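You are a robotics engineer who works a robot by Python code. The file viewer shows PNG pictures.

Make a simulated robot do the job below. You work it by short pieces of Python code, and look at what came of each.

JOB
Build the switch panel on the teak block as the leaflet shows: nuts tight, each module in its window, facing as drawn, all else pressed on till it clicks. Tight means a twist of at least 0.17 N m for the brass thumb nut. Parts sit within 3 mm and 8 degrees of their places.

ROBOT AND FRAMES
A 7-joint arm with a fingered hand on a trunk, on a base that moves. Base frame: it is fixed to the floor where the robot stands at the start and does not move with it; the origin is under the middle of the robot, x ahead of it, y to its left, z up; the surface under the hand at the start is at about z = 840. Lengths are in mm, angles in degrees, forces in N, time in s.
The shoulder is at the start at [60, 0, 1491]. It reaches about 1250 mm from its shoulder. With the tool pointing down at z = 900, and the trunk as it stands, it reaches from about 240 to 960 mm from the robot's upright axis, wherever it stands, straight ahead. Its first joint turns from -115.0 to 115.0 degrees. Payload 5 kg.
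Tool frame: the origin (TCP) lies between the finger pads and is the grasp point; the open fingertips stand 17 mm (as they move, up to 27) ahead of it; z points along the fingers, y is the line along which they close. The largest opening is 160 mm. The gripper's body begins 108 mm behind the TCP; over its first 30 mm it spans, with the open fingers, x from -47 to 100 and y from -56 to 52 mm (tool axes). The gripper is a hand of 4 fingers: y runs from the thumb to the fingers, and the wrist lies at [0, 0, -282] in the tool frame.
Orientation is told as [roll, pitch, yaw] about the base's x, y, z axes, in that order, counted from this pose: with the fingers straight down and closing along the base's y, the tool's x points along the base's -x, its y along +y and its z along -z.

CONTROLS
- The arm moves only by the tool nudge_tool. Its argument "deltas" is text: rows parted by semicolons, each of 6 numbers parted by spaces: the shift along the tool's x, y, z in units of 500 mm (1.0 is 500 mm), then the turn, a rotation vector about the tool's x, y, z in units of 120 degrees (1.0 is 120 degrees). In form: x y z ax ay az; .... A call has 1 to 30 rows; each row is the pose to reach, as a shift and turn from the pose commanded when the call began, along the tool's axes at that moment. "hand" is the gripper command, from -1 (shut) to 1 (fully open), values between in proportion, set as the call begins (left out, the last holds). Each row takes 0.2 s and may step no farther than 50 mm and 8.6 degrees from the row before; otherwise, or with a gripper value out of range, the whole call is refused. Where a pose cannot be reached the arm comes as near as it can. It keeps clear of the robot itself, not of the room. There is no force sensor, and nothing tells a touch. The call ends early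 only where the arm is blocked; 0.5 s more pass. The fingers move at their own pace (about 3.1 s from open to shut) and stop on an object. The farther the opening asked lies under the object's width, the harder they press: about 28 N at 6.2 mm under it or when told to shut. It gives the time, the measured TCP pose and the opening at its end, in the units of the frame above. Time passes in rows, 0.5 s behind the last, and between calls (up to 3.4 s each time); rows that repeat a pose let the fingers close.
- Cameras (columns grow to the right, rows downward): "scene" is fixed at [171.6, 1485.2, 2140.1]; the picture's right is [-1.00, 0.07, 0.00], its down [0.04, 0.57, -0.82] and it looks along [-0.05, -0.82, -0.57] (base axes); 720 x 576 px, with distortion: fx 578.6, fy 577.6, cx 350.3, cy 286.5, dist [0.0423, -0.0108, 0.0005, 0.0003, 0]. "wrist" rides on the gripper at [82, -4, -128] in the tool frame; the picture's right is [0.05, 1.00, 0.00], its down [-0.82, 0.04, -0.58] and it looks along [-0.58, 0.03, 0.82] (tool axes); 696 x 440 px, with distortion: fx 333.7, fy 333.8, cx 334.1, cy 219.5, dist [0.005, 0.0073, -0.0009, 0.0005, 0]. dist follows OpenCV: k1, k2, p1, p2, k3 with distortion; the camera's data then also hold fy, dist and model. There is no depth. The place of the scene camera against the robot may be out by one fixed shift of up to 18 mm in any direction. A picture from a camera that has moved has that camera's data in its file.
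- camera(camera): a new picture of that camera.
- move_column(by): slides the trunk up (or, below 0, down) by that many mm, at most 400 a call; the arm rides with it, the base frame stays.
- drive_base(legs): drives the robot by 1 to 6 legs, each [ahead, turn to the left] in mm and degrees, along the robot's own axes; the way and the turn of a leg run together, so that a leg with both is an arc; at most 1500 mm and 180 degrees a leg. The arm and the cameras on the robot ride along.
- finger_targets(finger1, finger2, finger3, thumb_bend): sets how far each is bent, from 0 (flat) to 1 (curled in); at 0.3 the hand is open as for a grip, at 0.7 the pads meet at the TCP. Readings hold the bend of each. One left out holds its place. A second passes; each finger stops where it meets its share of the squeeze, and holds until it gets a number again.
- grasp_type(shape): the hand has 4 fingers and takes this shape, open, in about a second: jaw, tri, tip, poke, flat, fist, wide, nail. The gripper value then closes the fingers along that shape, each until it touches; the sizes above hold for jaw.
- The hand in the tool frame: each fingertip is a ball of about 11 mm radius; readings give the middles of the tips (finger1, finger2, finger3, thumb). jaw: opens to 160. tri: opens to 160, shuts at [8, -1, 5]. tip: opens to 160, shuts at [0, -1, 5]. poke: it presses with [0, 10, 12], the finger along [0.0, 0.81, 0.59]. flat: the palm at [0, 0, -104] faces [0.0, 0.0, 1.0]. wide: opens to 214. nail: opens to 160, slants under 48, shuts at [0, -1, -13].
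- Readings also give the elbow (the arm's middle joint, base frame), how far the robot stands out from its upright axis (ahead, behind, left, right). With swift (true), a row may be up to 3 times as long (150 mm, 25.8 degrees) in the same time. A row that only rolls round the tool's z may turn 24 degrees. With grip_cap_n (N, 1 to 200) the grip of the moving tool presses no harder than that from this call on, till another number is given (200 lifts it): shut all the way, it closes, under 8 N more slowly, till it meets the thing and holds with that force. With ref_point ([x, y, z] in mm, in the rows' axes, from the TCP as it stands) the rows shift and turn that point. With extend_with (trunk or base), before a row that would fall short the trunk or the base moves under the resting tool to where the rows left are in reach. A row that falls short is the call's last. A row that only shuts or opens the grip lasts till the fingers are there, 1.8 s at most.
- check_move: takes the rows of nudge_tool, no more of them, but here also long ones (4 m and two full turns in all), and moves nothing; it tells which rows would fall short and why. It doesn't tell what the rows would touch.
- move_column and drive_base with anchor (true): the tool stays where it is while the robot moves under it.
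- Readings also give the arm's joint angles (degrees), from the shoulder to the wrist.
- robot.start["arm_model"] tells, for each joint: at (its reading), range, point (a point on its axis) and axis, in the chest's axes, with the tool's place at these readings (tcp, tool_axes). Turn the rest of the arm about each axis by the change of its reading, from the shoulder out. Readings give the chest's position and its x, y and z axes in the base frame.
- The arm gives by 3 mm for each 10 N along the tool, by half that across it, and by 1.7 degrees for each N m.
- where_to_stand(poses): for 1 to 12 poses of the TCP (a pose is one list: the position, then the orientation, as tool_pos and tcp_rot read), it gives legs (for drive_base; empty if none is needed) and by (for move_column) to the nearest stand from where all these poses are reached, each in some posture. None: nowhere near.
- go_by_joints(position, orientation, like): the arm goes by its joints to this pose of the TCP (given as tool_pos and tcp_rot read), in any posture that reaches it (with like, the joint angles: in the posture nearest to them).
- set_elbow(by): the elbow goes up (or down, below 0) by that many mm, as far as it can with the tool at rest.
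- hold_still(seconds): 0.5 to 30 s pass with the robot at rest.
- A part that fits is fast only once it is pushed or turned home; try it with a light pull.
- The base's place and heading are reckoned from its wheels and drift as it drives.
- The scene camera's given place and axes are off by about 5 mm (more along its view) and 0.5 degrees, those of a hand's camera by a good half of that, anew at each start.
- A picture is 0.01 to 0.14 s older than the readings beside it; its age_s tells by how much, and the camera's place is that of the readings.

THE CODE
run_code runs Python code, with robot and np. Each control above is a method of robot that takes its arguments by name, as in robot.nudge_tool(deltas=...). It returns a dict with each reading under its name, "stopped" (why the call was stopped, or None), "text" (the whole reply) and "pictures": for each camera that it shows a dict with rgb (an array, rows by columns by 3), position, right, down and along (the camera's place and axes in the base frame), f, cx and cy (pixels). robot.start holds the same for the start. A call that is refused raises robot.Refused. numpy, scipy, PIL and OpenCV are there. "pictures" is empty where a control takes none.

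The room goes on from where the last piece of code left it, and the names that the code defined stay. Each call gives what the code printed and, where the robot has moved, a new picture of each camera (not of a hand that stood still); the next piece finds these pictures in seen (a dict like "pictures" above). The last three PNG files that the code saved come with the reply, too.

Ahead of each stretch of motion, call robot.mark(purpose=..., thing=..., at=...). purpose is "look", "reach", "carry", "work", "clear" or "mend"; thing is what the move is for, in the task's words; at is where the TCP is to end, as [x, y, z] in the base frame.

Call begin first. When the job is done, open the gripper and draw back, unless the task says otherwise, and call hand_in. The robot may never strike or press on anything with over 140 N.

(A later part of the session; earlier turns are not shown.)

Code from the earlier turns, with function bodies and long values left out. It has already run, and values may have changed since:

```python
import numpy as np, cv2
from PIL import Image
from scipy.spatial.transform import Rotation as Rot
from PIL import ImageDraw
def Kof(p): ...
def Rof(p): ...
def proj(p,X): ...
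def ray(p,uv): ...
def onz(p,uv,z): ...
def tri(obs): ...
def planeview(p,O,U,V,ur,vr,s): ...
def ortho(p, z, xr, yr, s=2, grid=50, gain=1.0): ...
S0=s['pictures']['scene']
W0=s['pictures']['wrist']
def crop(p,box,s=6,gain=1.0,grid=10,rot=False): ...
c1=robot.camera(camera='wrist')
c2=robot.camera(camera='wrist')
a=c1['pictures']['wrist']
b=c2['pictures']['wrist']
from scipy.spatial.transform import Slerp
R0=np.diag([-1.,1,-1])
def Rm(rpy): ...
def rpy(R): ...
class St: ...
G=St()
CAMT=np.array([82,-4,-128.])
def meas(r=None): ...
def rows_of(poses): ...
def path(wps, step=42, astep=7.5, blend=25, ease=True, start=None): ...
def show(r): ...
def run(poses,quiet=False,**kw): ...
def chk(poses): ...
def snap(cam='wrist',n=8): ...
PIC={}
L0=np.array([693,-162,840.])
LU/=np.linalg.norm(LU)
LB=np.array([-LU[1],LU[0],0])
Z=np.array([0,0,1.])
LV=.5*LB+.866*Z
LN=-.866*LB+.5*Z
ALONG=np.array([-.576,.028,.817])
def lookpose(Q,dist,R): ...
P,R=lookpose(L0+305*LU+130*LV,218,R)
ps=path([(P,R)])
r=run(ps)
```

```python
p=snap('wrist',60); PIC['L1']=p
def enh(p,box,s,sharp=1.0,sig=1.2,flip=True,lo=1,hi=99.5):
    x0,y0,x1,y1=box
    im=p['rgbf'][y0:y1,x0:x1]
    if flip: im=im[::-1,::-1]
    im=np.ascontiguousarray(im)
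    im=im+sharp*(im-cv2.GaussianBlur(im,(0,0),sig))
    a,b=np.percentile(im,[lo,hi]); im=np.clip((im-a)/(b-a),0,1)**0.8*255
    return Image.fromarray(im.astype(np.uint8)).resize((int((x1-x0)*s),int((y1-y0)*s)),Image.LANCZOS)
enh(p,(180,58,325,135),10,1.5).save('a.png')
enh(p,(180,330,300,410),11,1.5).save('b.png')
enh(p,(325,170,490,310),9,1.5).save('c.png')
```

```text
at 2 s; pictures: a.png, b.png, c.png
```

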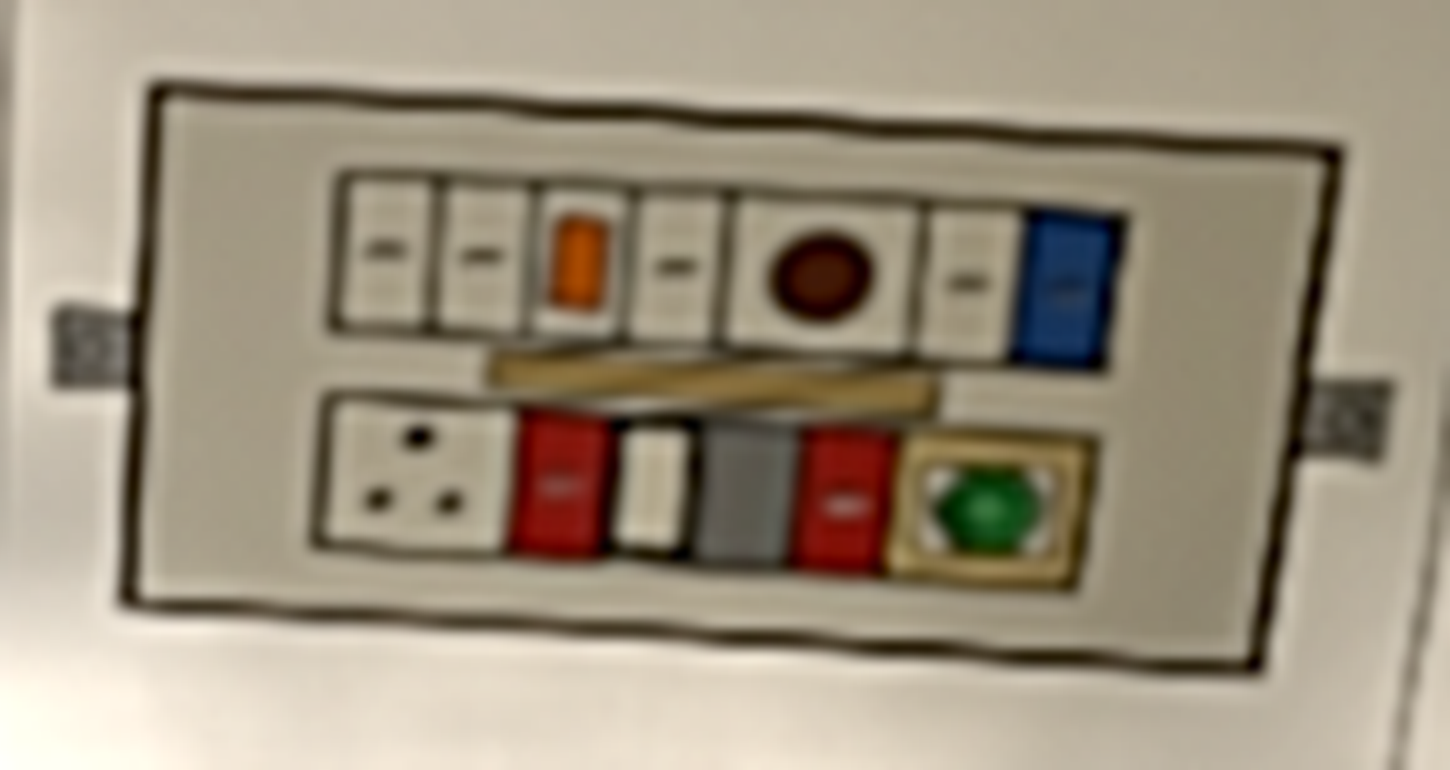

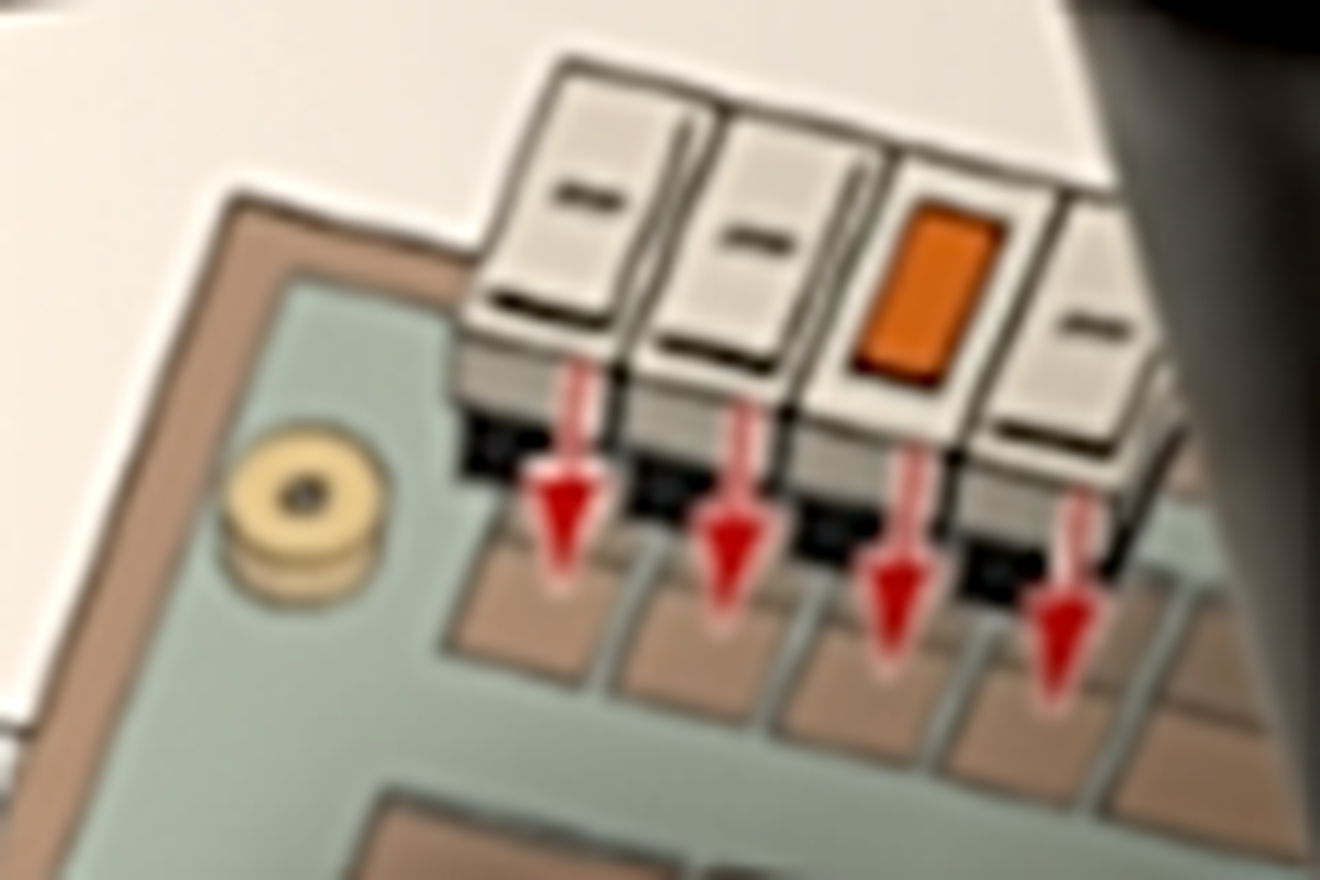

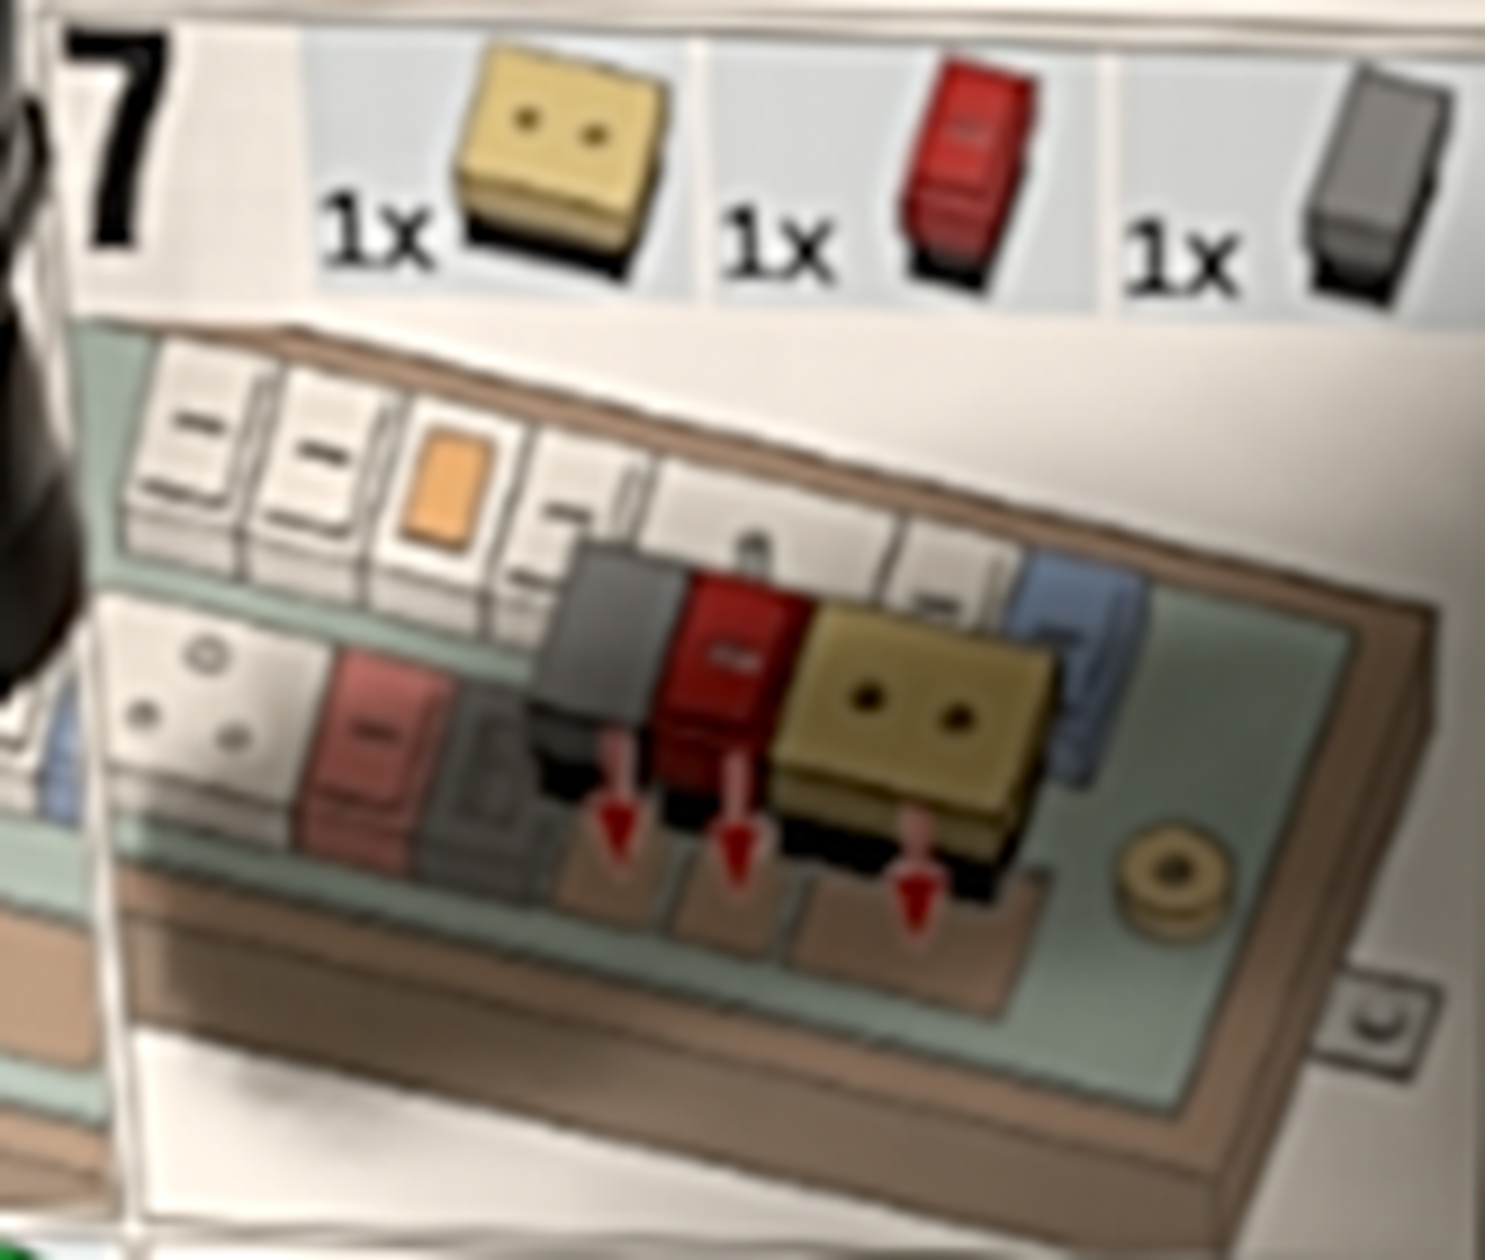

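```python
R=Rm([0,-10,-20.7]); P,R=lookpose(L0+105*LU+105*LV,215,R)
ps=path([(P,R)]); print(P,len(ps))
robot.mark(purpose='look',thing='leaflet',at=[float(v) for v in P])
r=run(ps)
p=PIC['L2']=snap('wrist',50)
enh(p,(190,40,510,200),4.8,1.2).save('a.png')
enh(p,(170,160,500,340),4.8,1.2).save('b.png')
enh(p,(170,290,500,440),4.8,1.2).save('c.png')
```

```text
[ 657.9026508  -263.18847964  970.59557372] 6
t=3.6 pos [658.1, -263.2, 971.3] rot [0.3, -10.1, -20.8] w 160.2 err [ 0.2 -0.   0.7] aerr [ 0.2 -0.2 -0. ] stopped None
at 4 s; pictures: scene, wrist, a.png, b.png, c.png
```

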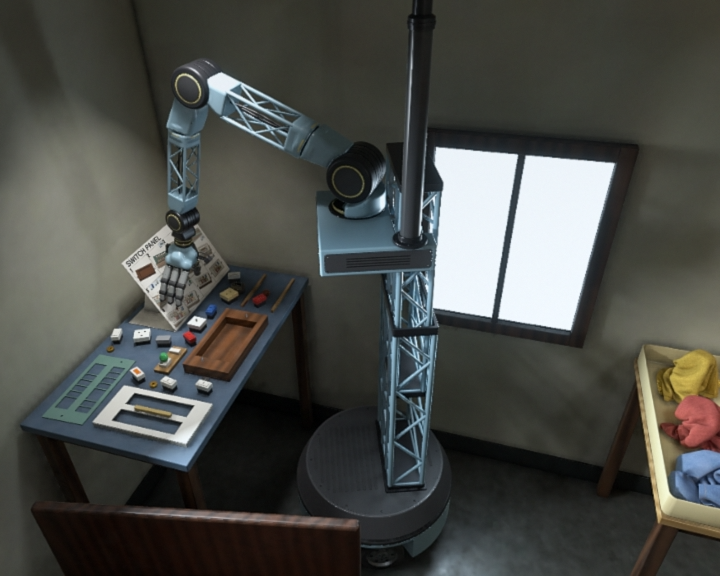

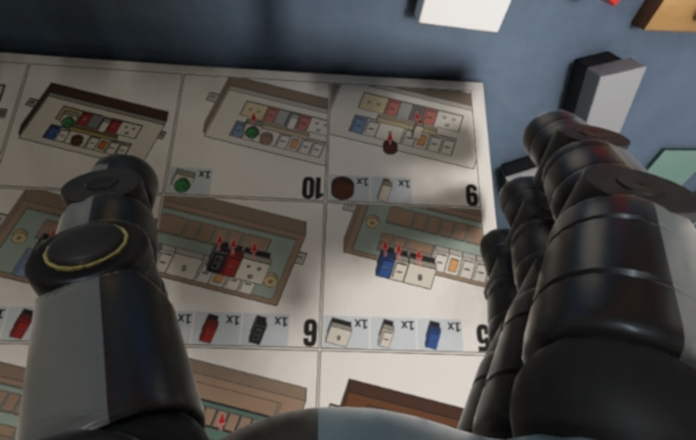

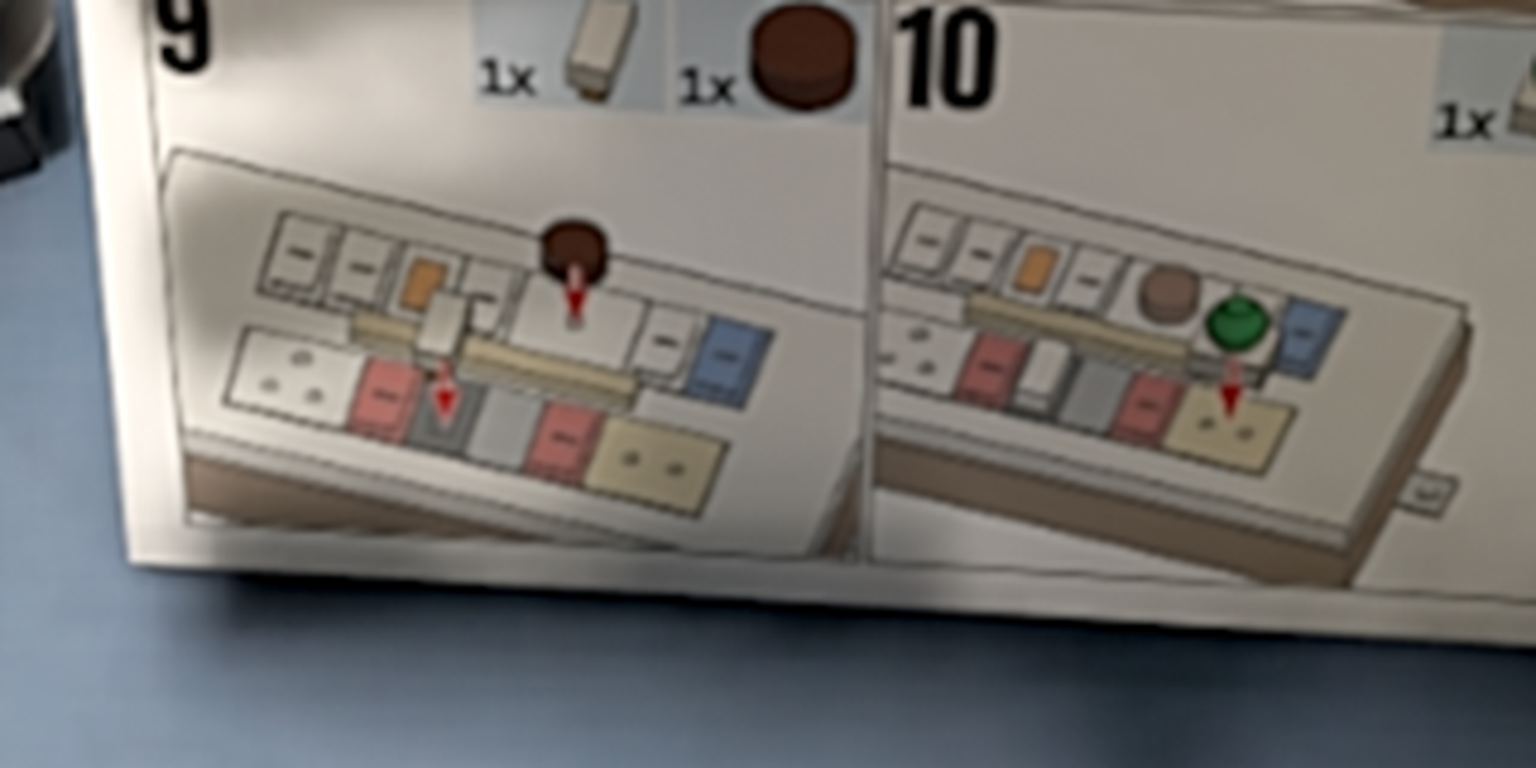

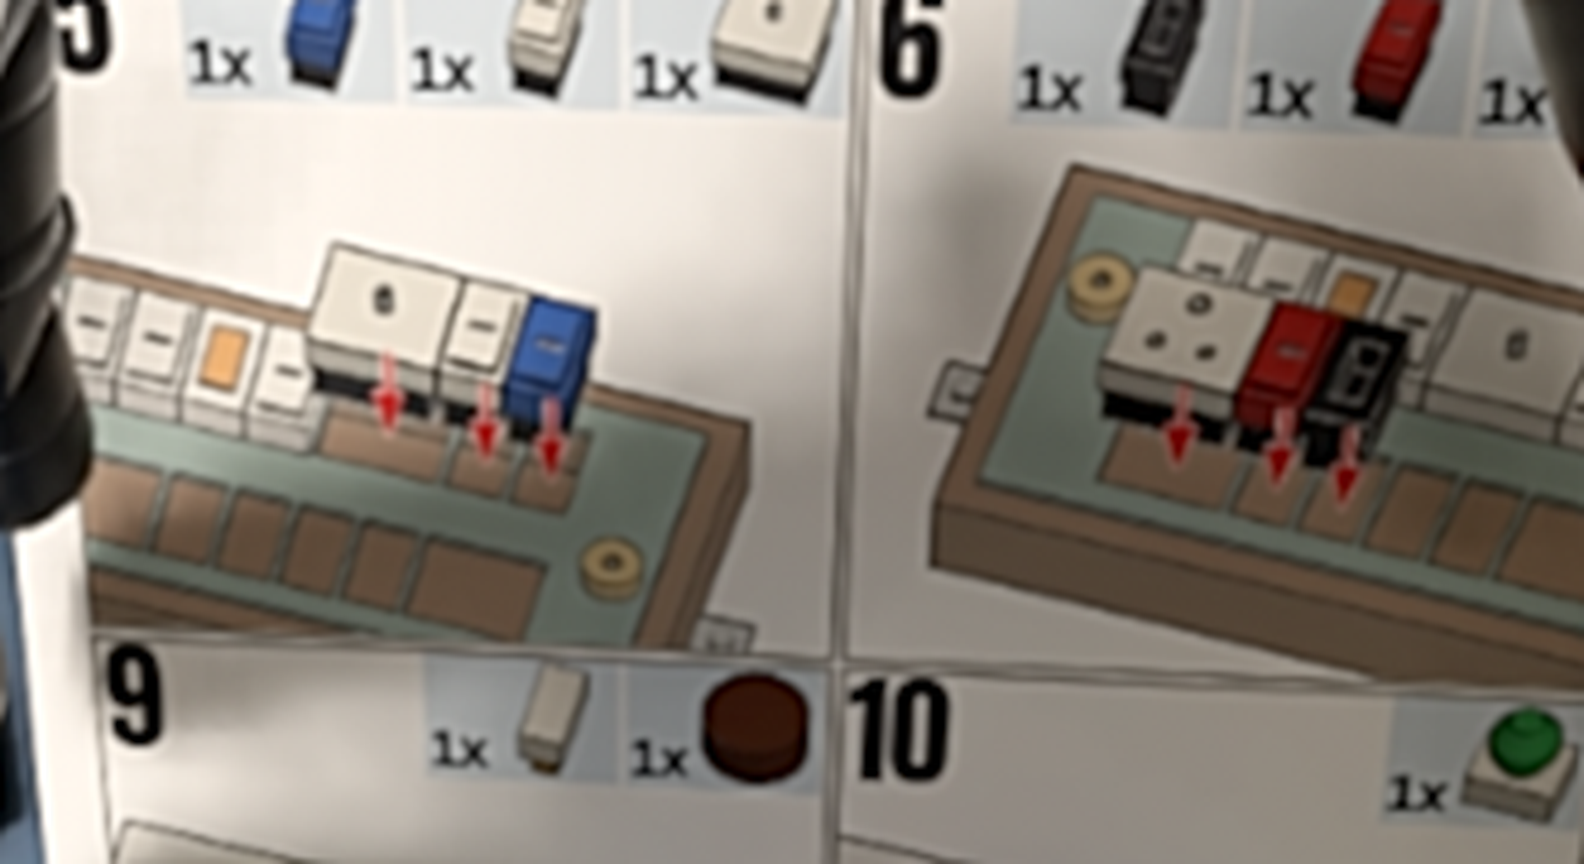

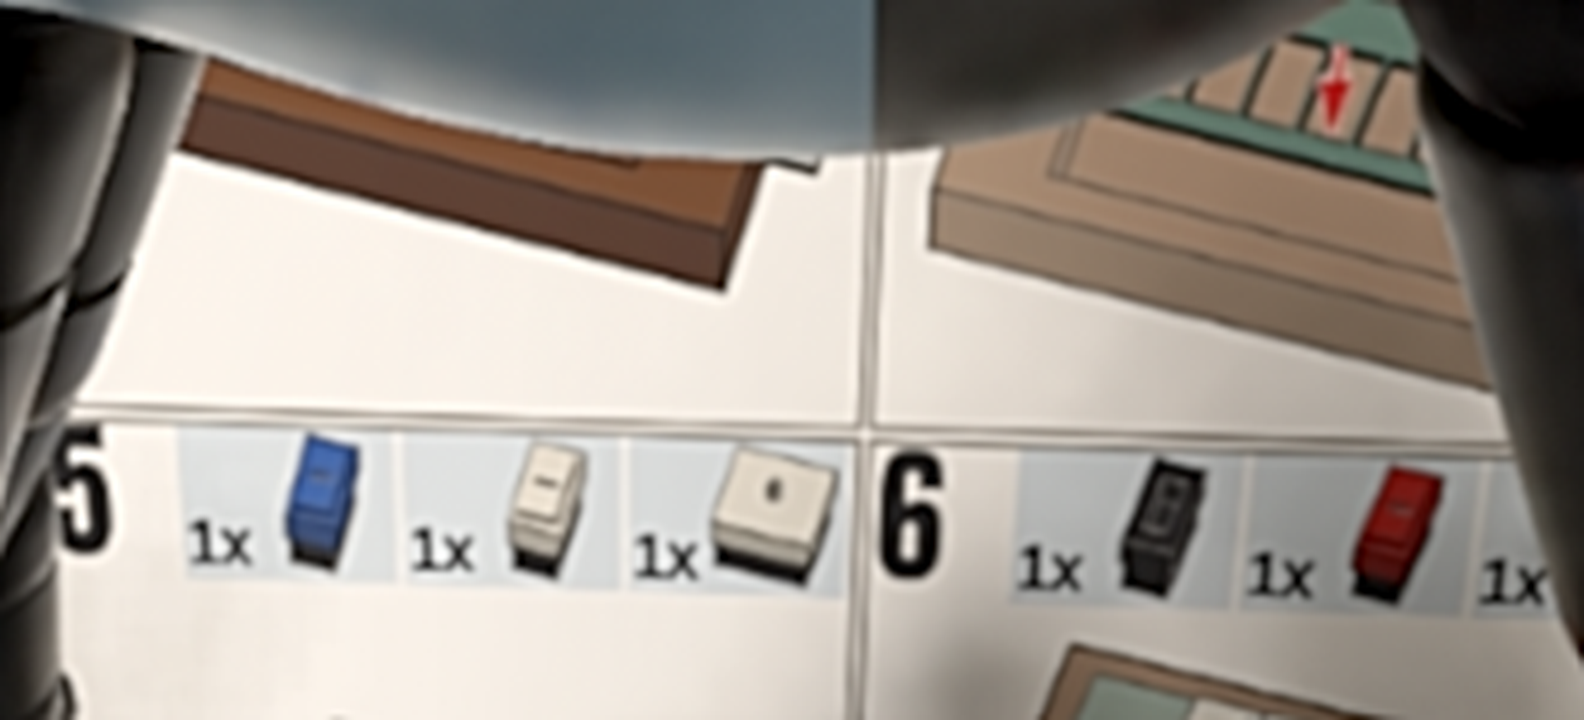

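```python
R=Rm([0,0,71]); P=np.array([468,-150,985.])
ps=path([(np.array([590,-225,990.]),Rm([0,-5,0])),(P,R)]); print(len(ps))
c=chk(ps)
```

```text
14
every row is in reach
fingertips at the last pose, as now bent (base frame): [[373.0, -149.0, 979.0], [383.0, -121.0, 979.0], [393.0, -92.0, 979.0], [555.0, -180.0, 981.0]]
at 4 s; pictures: scene, wrist
```

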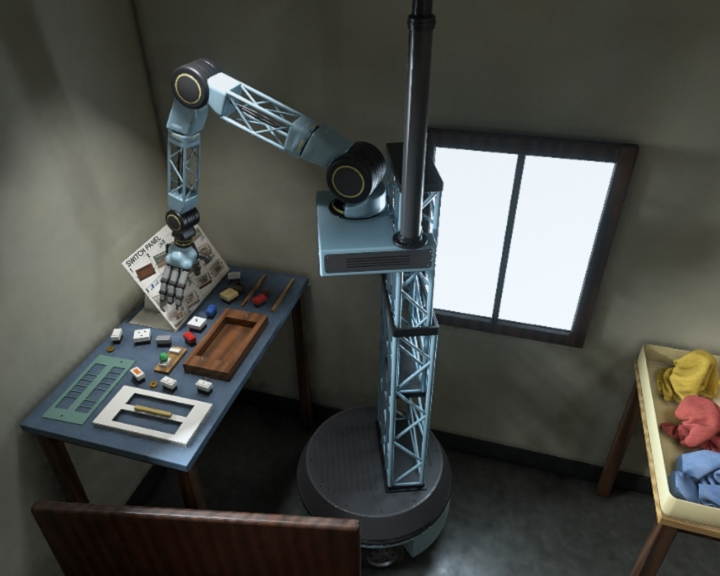

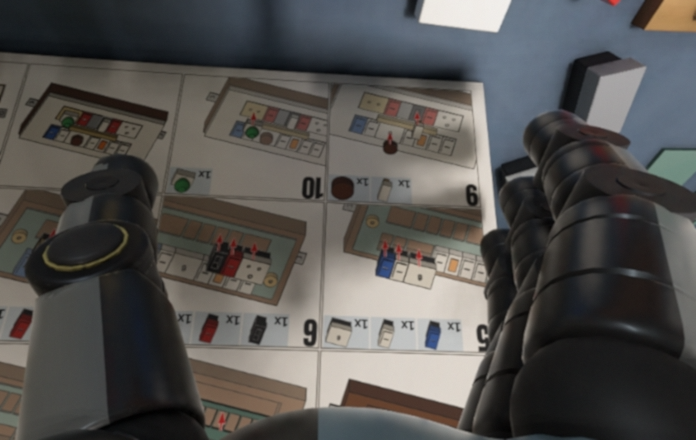

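```python
R=Rm([0,0,56]); P=np.array([490,-150,980.])
ps=path([(np.array([595,-222,985.]),Rm([0,-5,3])),(P,R)]); print(len(ps))
robot.mark(purpose='look',thing='teak block studs',at=[float(v) for v in P])
r=run(ps); print(r['joint angles'])
p=PIC['B1']=snap('wrist',24)
Image.fromarray(p['rgb']).resize((1566,990),Image.BICUBIC).save('a.png')
```

```text
12
t=6.4 pos [490.1, -148.8, 978.6] rot [0.0, -0.2, 56.1] w 160.2 err [ 0.1  1.2 -1.4] aerr [ 0.2 -0.1  0.1] stopped None
[17.8, 57.4, -1.6, 126.5, -20.3, -4.3, -144.5]
at 6 s; pictures: scene, wrist, a.png
```

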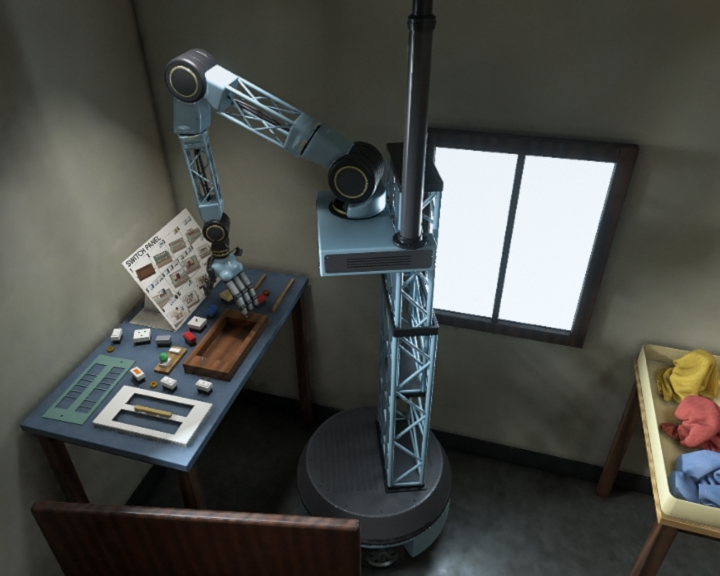

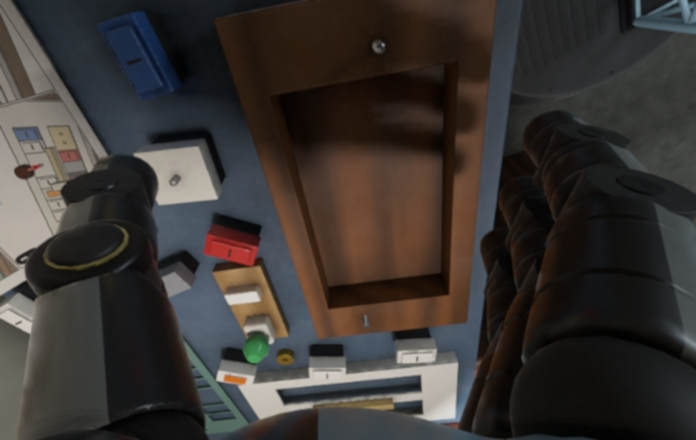

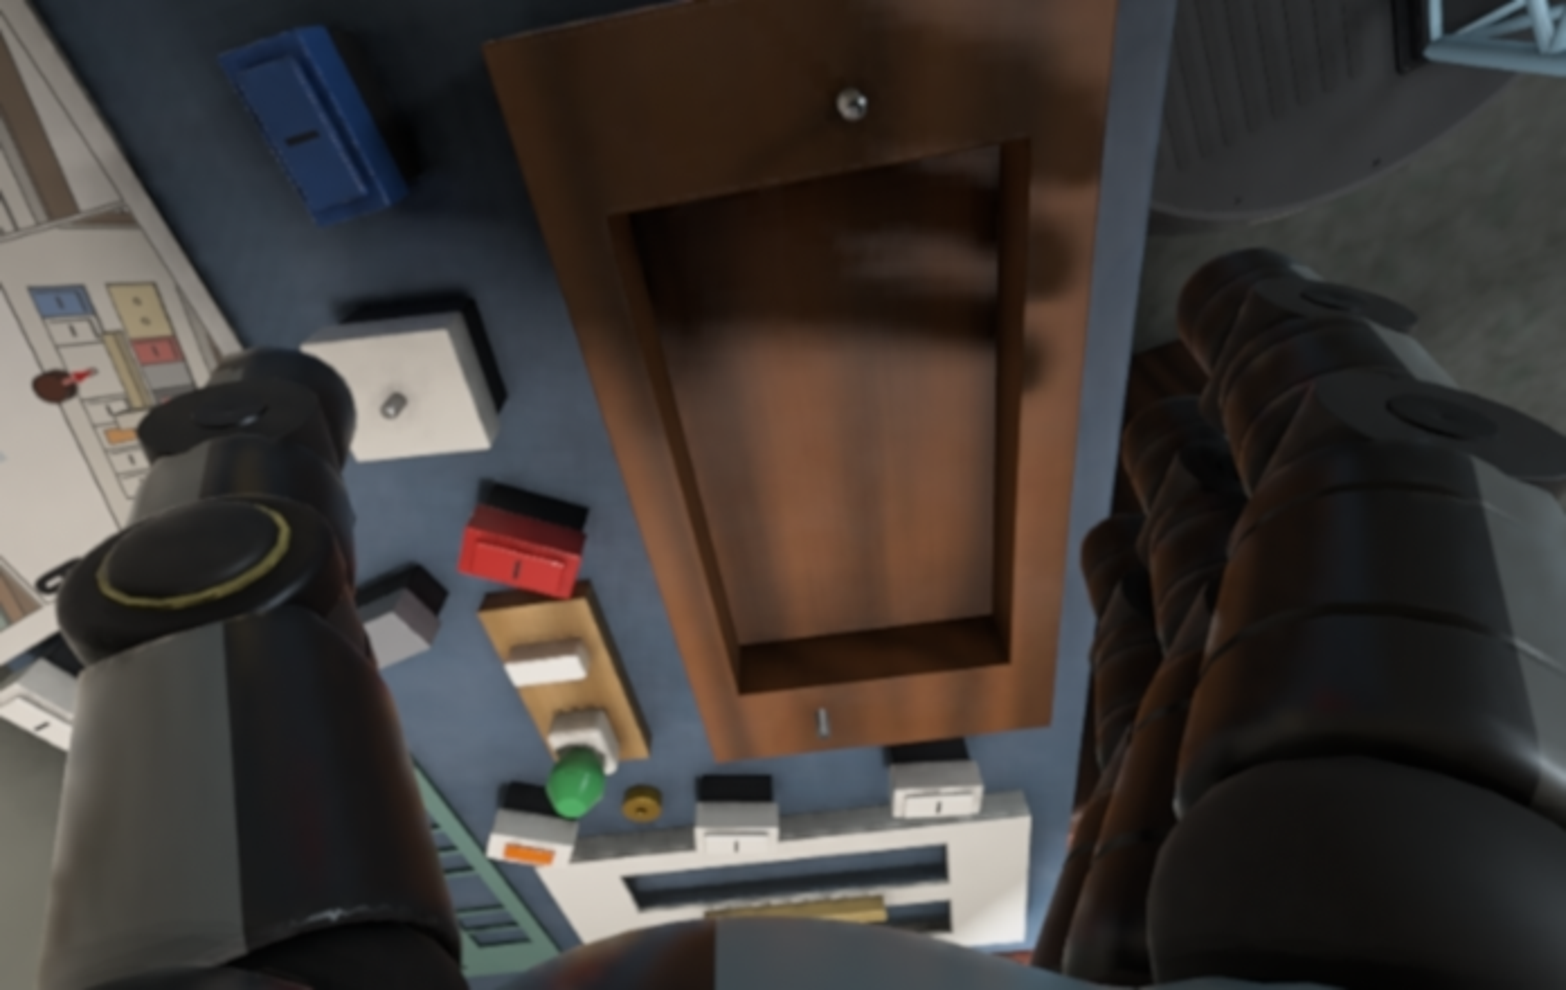

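```python
robot.mark(purpose='reach',thing='green plate',at=[885.,120.,846.])
r=robot.grasp_type(shape='nail'); G.last=r; print(r['text'])
R=Rm([0,0,64]); P=np.array([610,30,975.])
r=run(path([(P,R)])); print(r['joint angles'], r['fingertips'])
p=PIC['B2']=snap('wrist',24)
Image.fromarray(p['rgb']).resize((1566,990),Image.BICUBIC).save('a.png')
```

```text
clock: 7.3
tool_pos: [490.3, -148.6, 978.6]
tcp_rot: [0.0, -0.1, 56.1]
gripper_width: 160.2
shape: nail
bend: [0.02, 0.3, 0.02, 0.26]
fingertips: [[30.3, 122.4, -12.6], [0.6, 89.8, 6.0], [-30.3, 123.1, -12.9], [0.6, -93.7, 4.2]]
joint angles: [17.8, 57.4, -1.6, 126.5, -20.4, -4.2, -144.4]
elbow: [482.2, -137.6, 1727.9]
trunk travel left (down, up): [-846.0, 144.0]
robot x, y, heading: [-1.0, -0.3, 0.3]
stands out: [588.0, 310.0, 350.0, 350.0]
chest position: [1.3, -0.3, 1490.2]
chest axes: [[1.0, 0.0, -0.0001], [0.0, 1.0, 0.0], [0.0001, 0.0, 1.0]]
t=9.2 pos [609.9, 30.5, 974.1] rot [0.2, 0.2, 63.9] w 160.2 err [-0.1  0.5 -0.9] aerr [-0.1  0.3 -0.1] stopped None
[-1.2, 59.4, 2.4, 113.6, -17.0, 7.5, -134.7] [[30.0, 124.2, -14.3], [0.6, 89.8, 6.0], [-29.9, 123.3, -14.1], [0.6, -93.7, 4.2]]
at 9 s; pictures: scene, wrist, a.png
```

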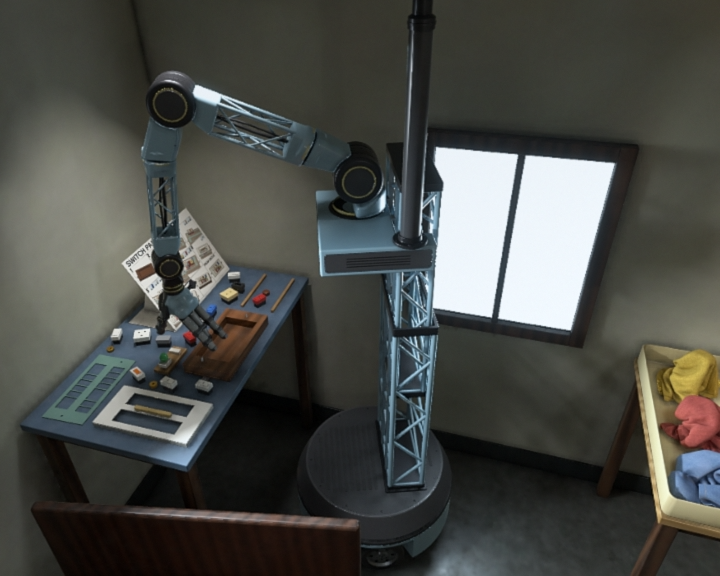

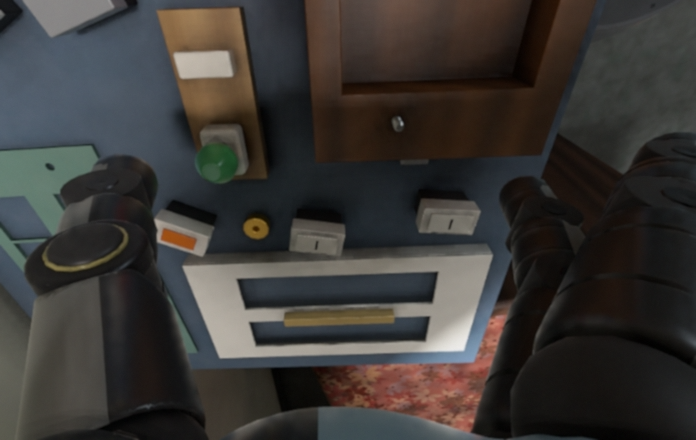

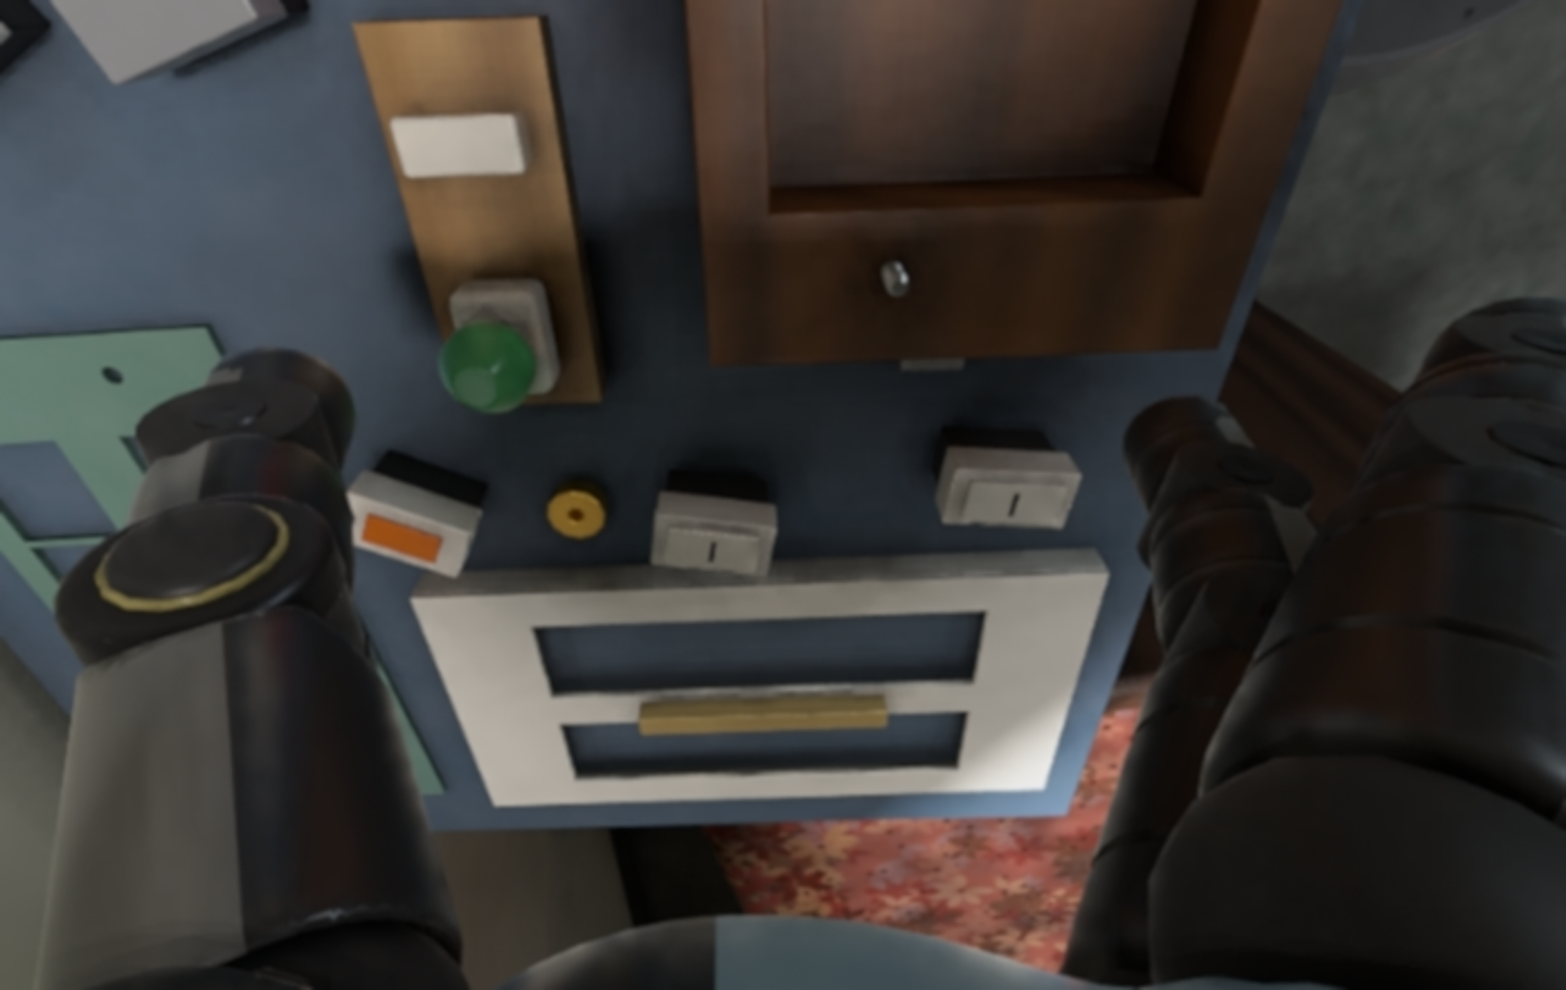

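```python
B1,B2,W0,S0=PIC['B1'],PIC['B2'],PIC['W0'],PIC['S0']
def u225(x,y): return ((x+.5)/2.25-.5,(y+.5)/2.25-.5)
def w0(x,y): return (695-((x+.5)/2-.5),439-((y+.5)/2-.5))
def s5(x,y): return (10+(x+.5)/5-.5,260+(y+.5)/5-.5)
np.set_printoptions(precision=2,suppress=True,linewidth=160)
T={'far-left top':[(B1,u225(718,762)),(B2,u225(712,366))],
'near-left top':[(B1,u225(1050,724)),(B2,u225(1219,349))],
'far-right top':[(B1,u225(484,45)),(W0,w0(503,630))],
'cav far-left':[(B1,u225(739,694)),(B2,u225(770,213))],
'cav near-left':[(B1,u225(1009,662)),(B2,u225(1201,196)),(W0,w0(6,668))],
'cav far-right':[(B1,u225(610,216)),(W0,w0(423,630))],
'cav near-right':[(B1,u225(1031,136)),(W0,w0(277,832))],
'studR top':[(B1,u225(851,107)),(W0,w0(355,753))],
'studL top':[(B1,u225(824,735)),(B2,u225(897,287))],
'nut':[(B1,u225(642,807)),(B2,u225(576,514))],
'sw1':[(B1,u225(938,806)),(B2,u225(1014,503))],
'sw2':[(B1,u225(736,846)),(B2,u225(712,551))],
'blue':[(B1,u225(301,138)),(W0,w0(538,548))],
'shaft':[(B1,u225(390,409)),(W0,w0(446,489))],
'cover nl':[(B1,u225(1031,815)),(B2,u225(1108,574))],
}
for k,o in T.items(): print(k,*tri(o))
for nm,uv in dict(a=(449,472),b=(629,505),c=(357,825),d=(160,783),h1=(557,510),h2=(259,779),tc=(50,822),tn=(885,1030),tb=(680,215)).items(): print(nm,onz(S0,s5(*uv),842))
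print('plate B2',onz(B2,u225(208,326),842),onz(B2,u225(444,793),842),onz(B2,u225(112,375),842))
print('table corner',onz(B2,u225(1068,815),840))
print('skirting',onz(B2,[u225(716,830),u225(752,900)],0))
print('blk scene',onz(S0,[s5(863,520),s5(1094,565),s5(1288,277),s5(1081,240)],870))
```

```text
far-left top [629.13  48.72 879.24] [array([-1.1, -0.1]), array([1.7, 0.4])]
near-left top [477.84 107.64 876.87] [array([-0.3, -0.2]), array([0.5, 0.2])]
far-right top [ 516.21 -239.97  880.85] [array([-0.5,  0.3]), array([ 0.1, -0.3])]
cav far-left [594.19  11.99 877.89] [array([-1. , -0.1]), array([1.6, 0.4])]
cav near-left [480.38  55.17 878.06] [array([-1. ,  0.2]), array([0.6, 0.1]), array([ 0.3, -0.6])]
cav far-right [ 514.28 -189.1   879.9 ] [array([-0.2,  0.1]), array([ 0. , -0.1])]
cav near-right [ 402.37 -147.71  883.11] [array([-0.2, -0.1]), array([ 0.1, -0.1])]
studR top [ 440.65 -180.9   894.93] [array([ 1.3, -0. ]), array([-0.6,  0.6])]
studL top [567.2   42.12 891.01] [array([-1.2, -0.3]), array([1.8, 0.6])]
nut [718.11 101.54 846.95] [array([-0.9,  0. ]), array([1.2, 0.1])]
sw1 [550.53 143.33 876.86] [array([-0.6, -0.3]), array([0.9, 0.4])]
sw2 [661.7  119.11 878.85] [array([-0.9, -0.1]), array([1.2, 0.3])]
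blue [ 575.16 -249.33  878.87] [array([ 0.1, -0.2]), array([0. , 0.1])]
shaft [ 613.05 -177.35  886.89] [array([-0.3,  0.7]), array([-0.2, -0.4])]
cover nl [517.67 217.92 852.78] [array([-0.5, -0.4]), array([0.7, 0.4])]
a [911.41 -34.43 842.  ]
b [784.8    7.27 842.  ]
c [874.79 275.21 842.  ]
d [999.23 233.54 842.  ]
h1 [830.46   8.87 842.  ]
h2 [942.97 234.73 842.  ]
tc [1050.72  259.4   842.  ]
tn [546.7  443.68 842.  ]
tb [ 823.78 -318.02  842.  ]
plate B2 [801.02 -22.03 842.  ] [897.11 250.22 842.  ] [849.09 -20.95 842.  ]
table corner [564.52 419.83 840.  ]
skirting [[1380.31 1620.49    0.  ]
 [1433.64 1988.3     0.  ]]
blk scene [[ 619.39   64.18  870.  ]
 [ 467.36  116.55  870.  ]
 [ 361.12 -174.16  870.  ]
 [ 513.57 -228.54  870.  ]]
at 9 s; pictures: none, as the robot has not moved
```

```python
robot.mark(purpose='reach',thing='green plate',at=[908.,80.,846.])
r=robot.move_column(by=-250,anchor=True); G.last=r; print(r['text'])
G.P,G.R=meas(r)
p=PIC['B3']=snap('wrist',16)
R=Rm([0,0,70.5]); P=np.array([895,60,935.])
ps=path([(np.array([800,55,975.]),R),(P,R)],step=36); print(len(ps)); c=robot.check_move(deltas=rows_of(ps)); print(c['text'])
```

```text
clock: 13.3
tool_pos: [609.0, 30.5, 975.0]
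tcp_rot: [0.1, 0.1, 63.9]
gripper_width: 160.2
shape: nail
bend: [0.01, 0.3, 0.01, 0.3]
fingertips: [[30.0, 124.2, -14.3], [0.6, 89.8, 6.0], [-29.9, 123.3, -14.1], [0.6, -93.7, 4.2]]
joint angles: [4.2, 31.9, 8.9, 120.8, -10.1, 28.1, -141.7]
elbow: [359.1, -14.6, 1644.4]
trunk travel left (down, up): [-596.0, 394.0]
robot x, y, heading: [-1.0, -0.3, 0.3]
stands out: [712.0, 310.0, 350.0, 350.0]
chest position: [-0.5, 0.2, 1241.4]
chest axes: [[1.0, 0.0, -0.0001], [0.0, 1.0, -0.0001], [0.0001, 0.0001, 1.0]]
10
every row is in reach
fingertips at the last pose, as now bent (base frame): [[768.0, 74.0, 949.0], [810.0, 91.0, 929.0], [788.0, 130.0, 949.0], [983.0, 30.0, 931.0]]
at 13 s; pictures: scene, wrist
```

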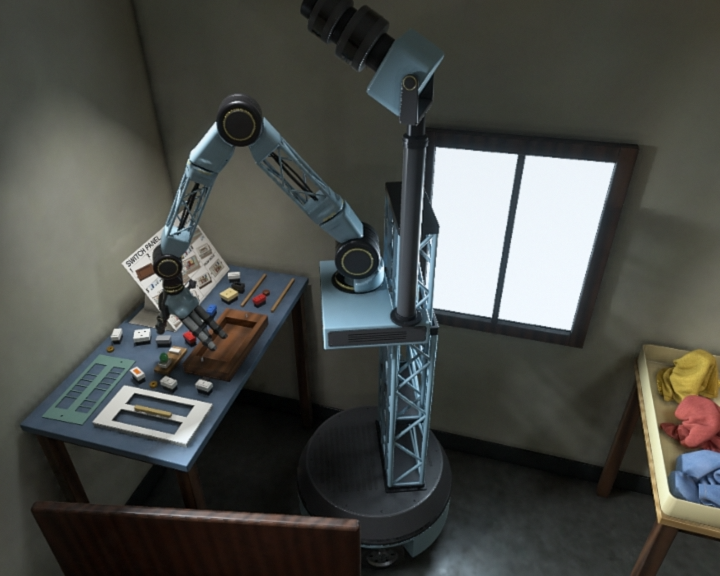

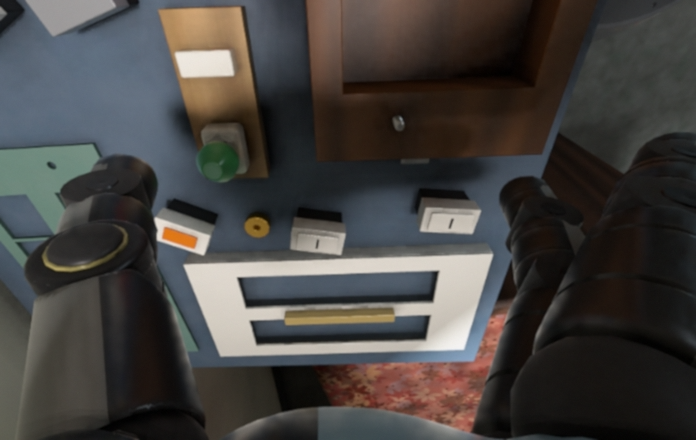

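```python
R=Rm([0,0,70.5]); P=np.array([850,28,965.])
r=run(path([(P,R)])); print(r['joint angles'])
p=PIC['P1']=snap('wrist',24)
Image.fromarray(p['rgb']).resize((1566,990),Image.BICUBIC).save('a.png')
```

```text
t=15.2 pos [851.7, 28.9, 965.1] rot [0.1, 0.3, 70.5] w 160.2 err [1.7 0.9 0.1] aerr [-0.2  0.2 -0. ] stopped None
[4.8, 52.2, 11.3, 79.6, -11.8, 49.6, -150.6]
at 15 s; pictures: scene, wrist, a.png
```

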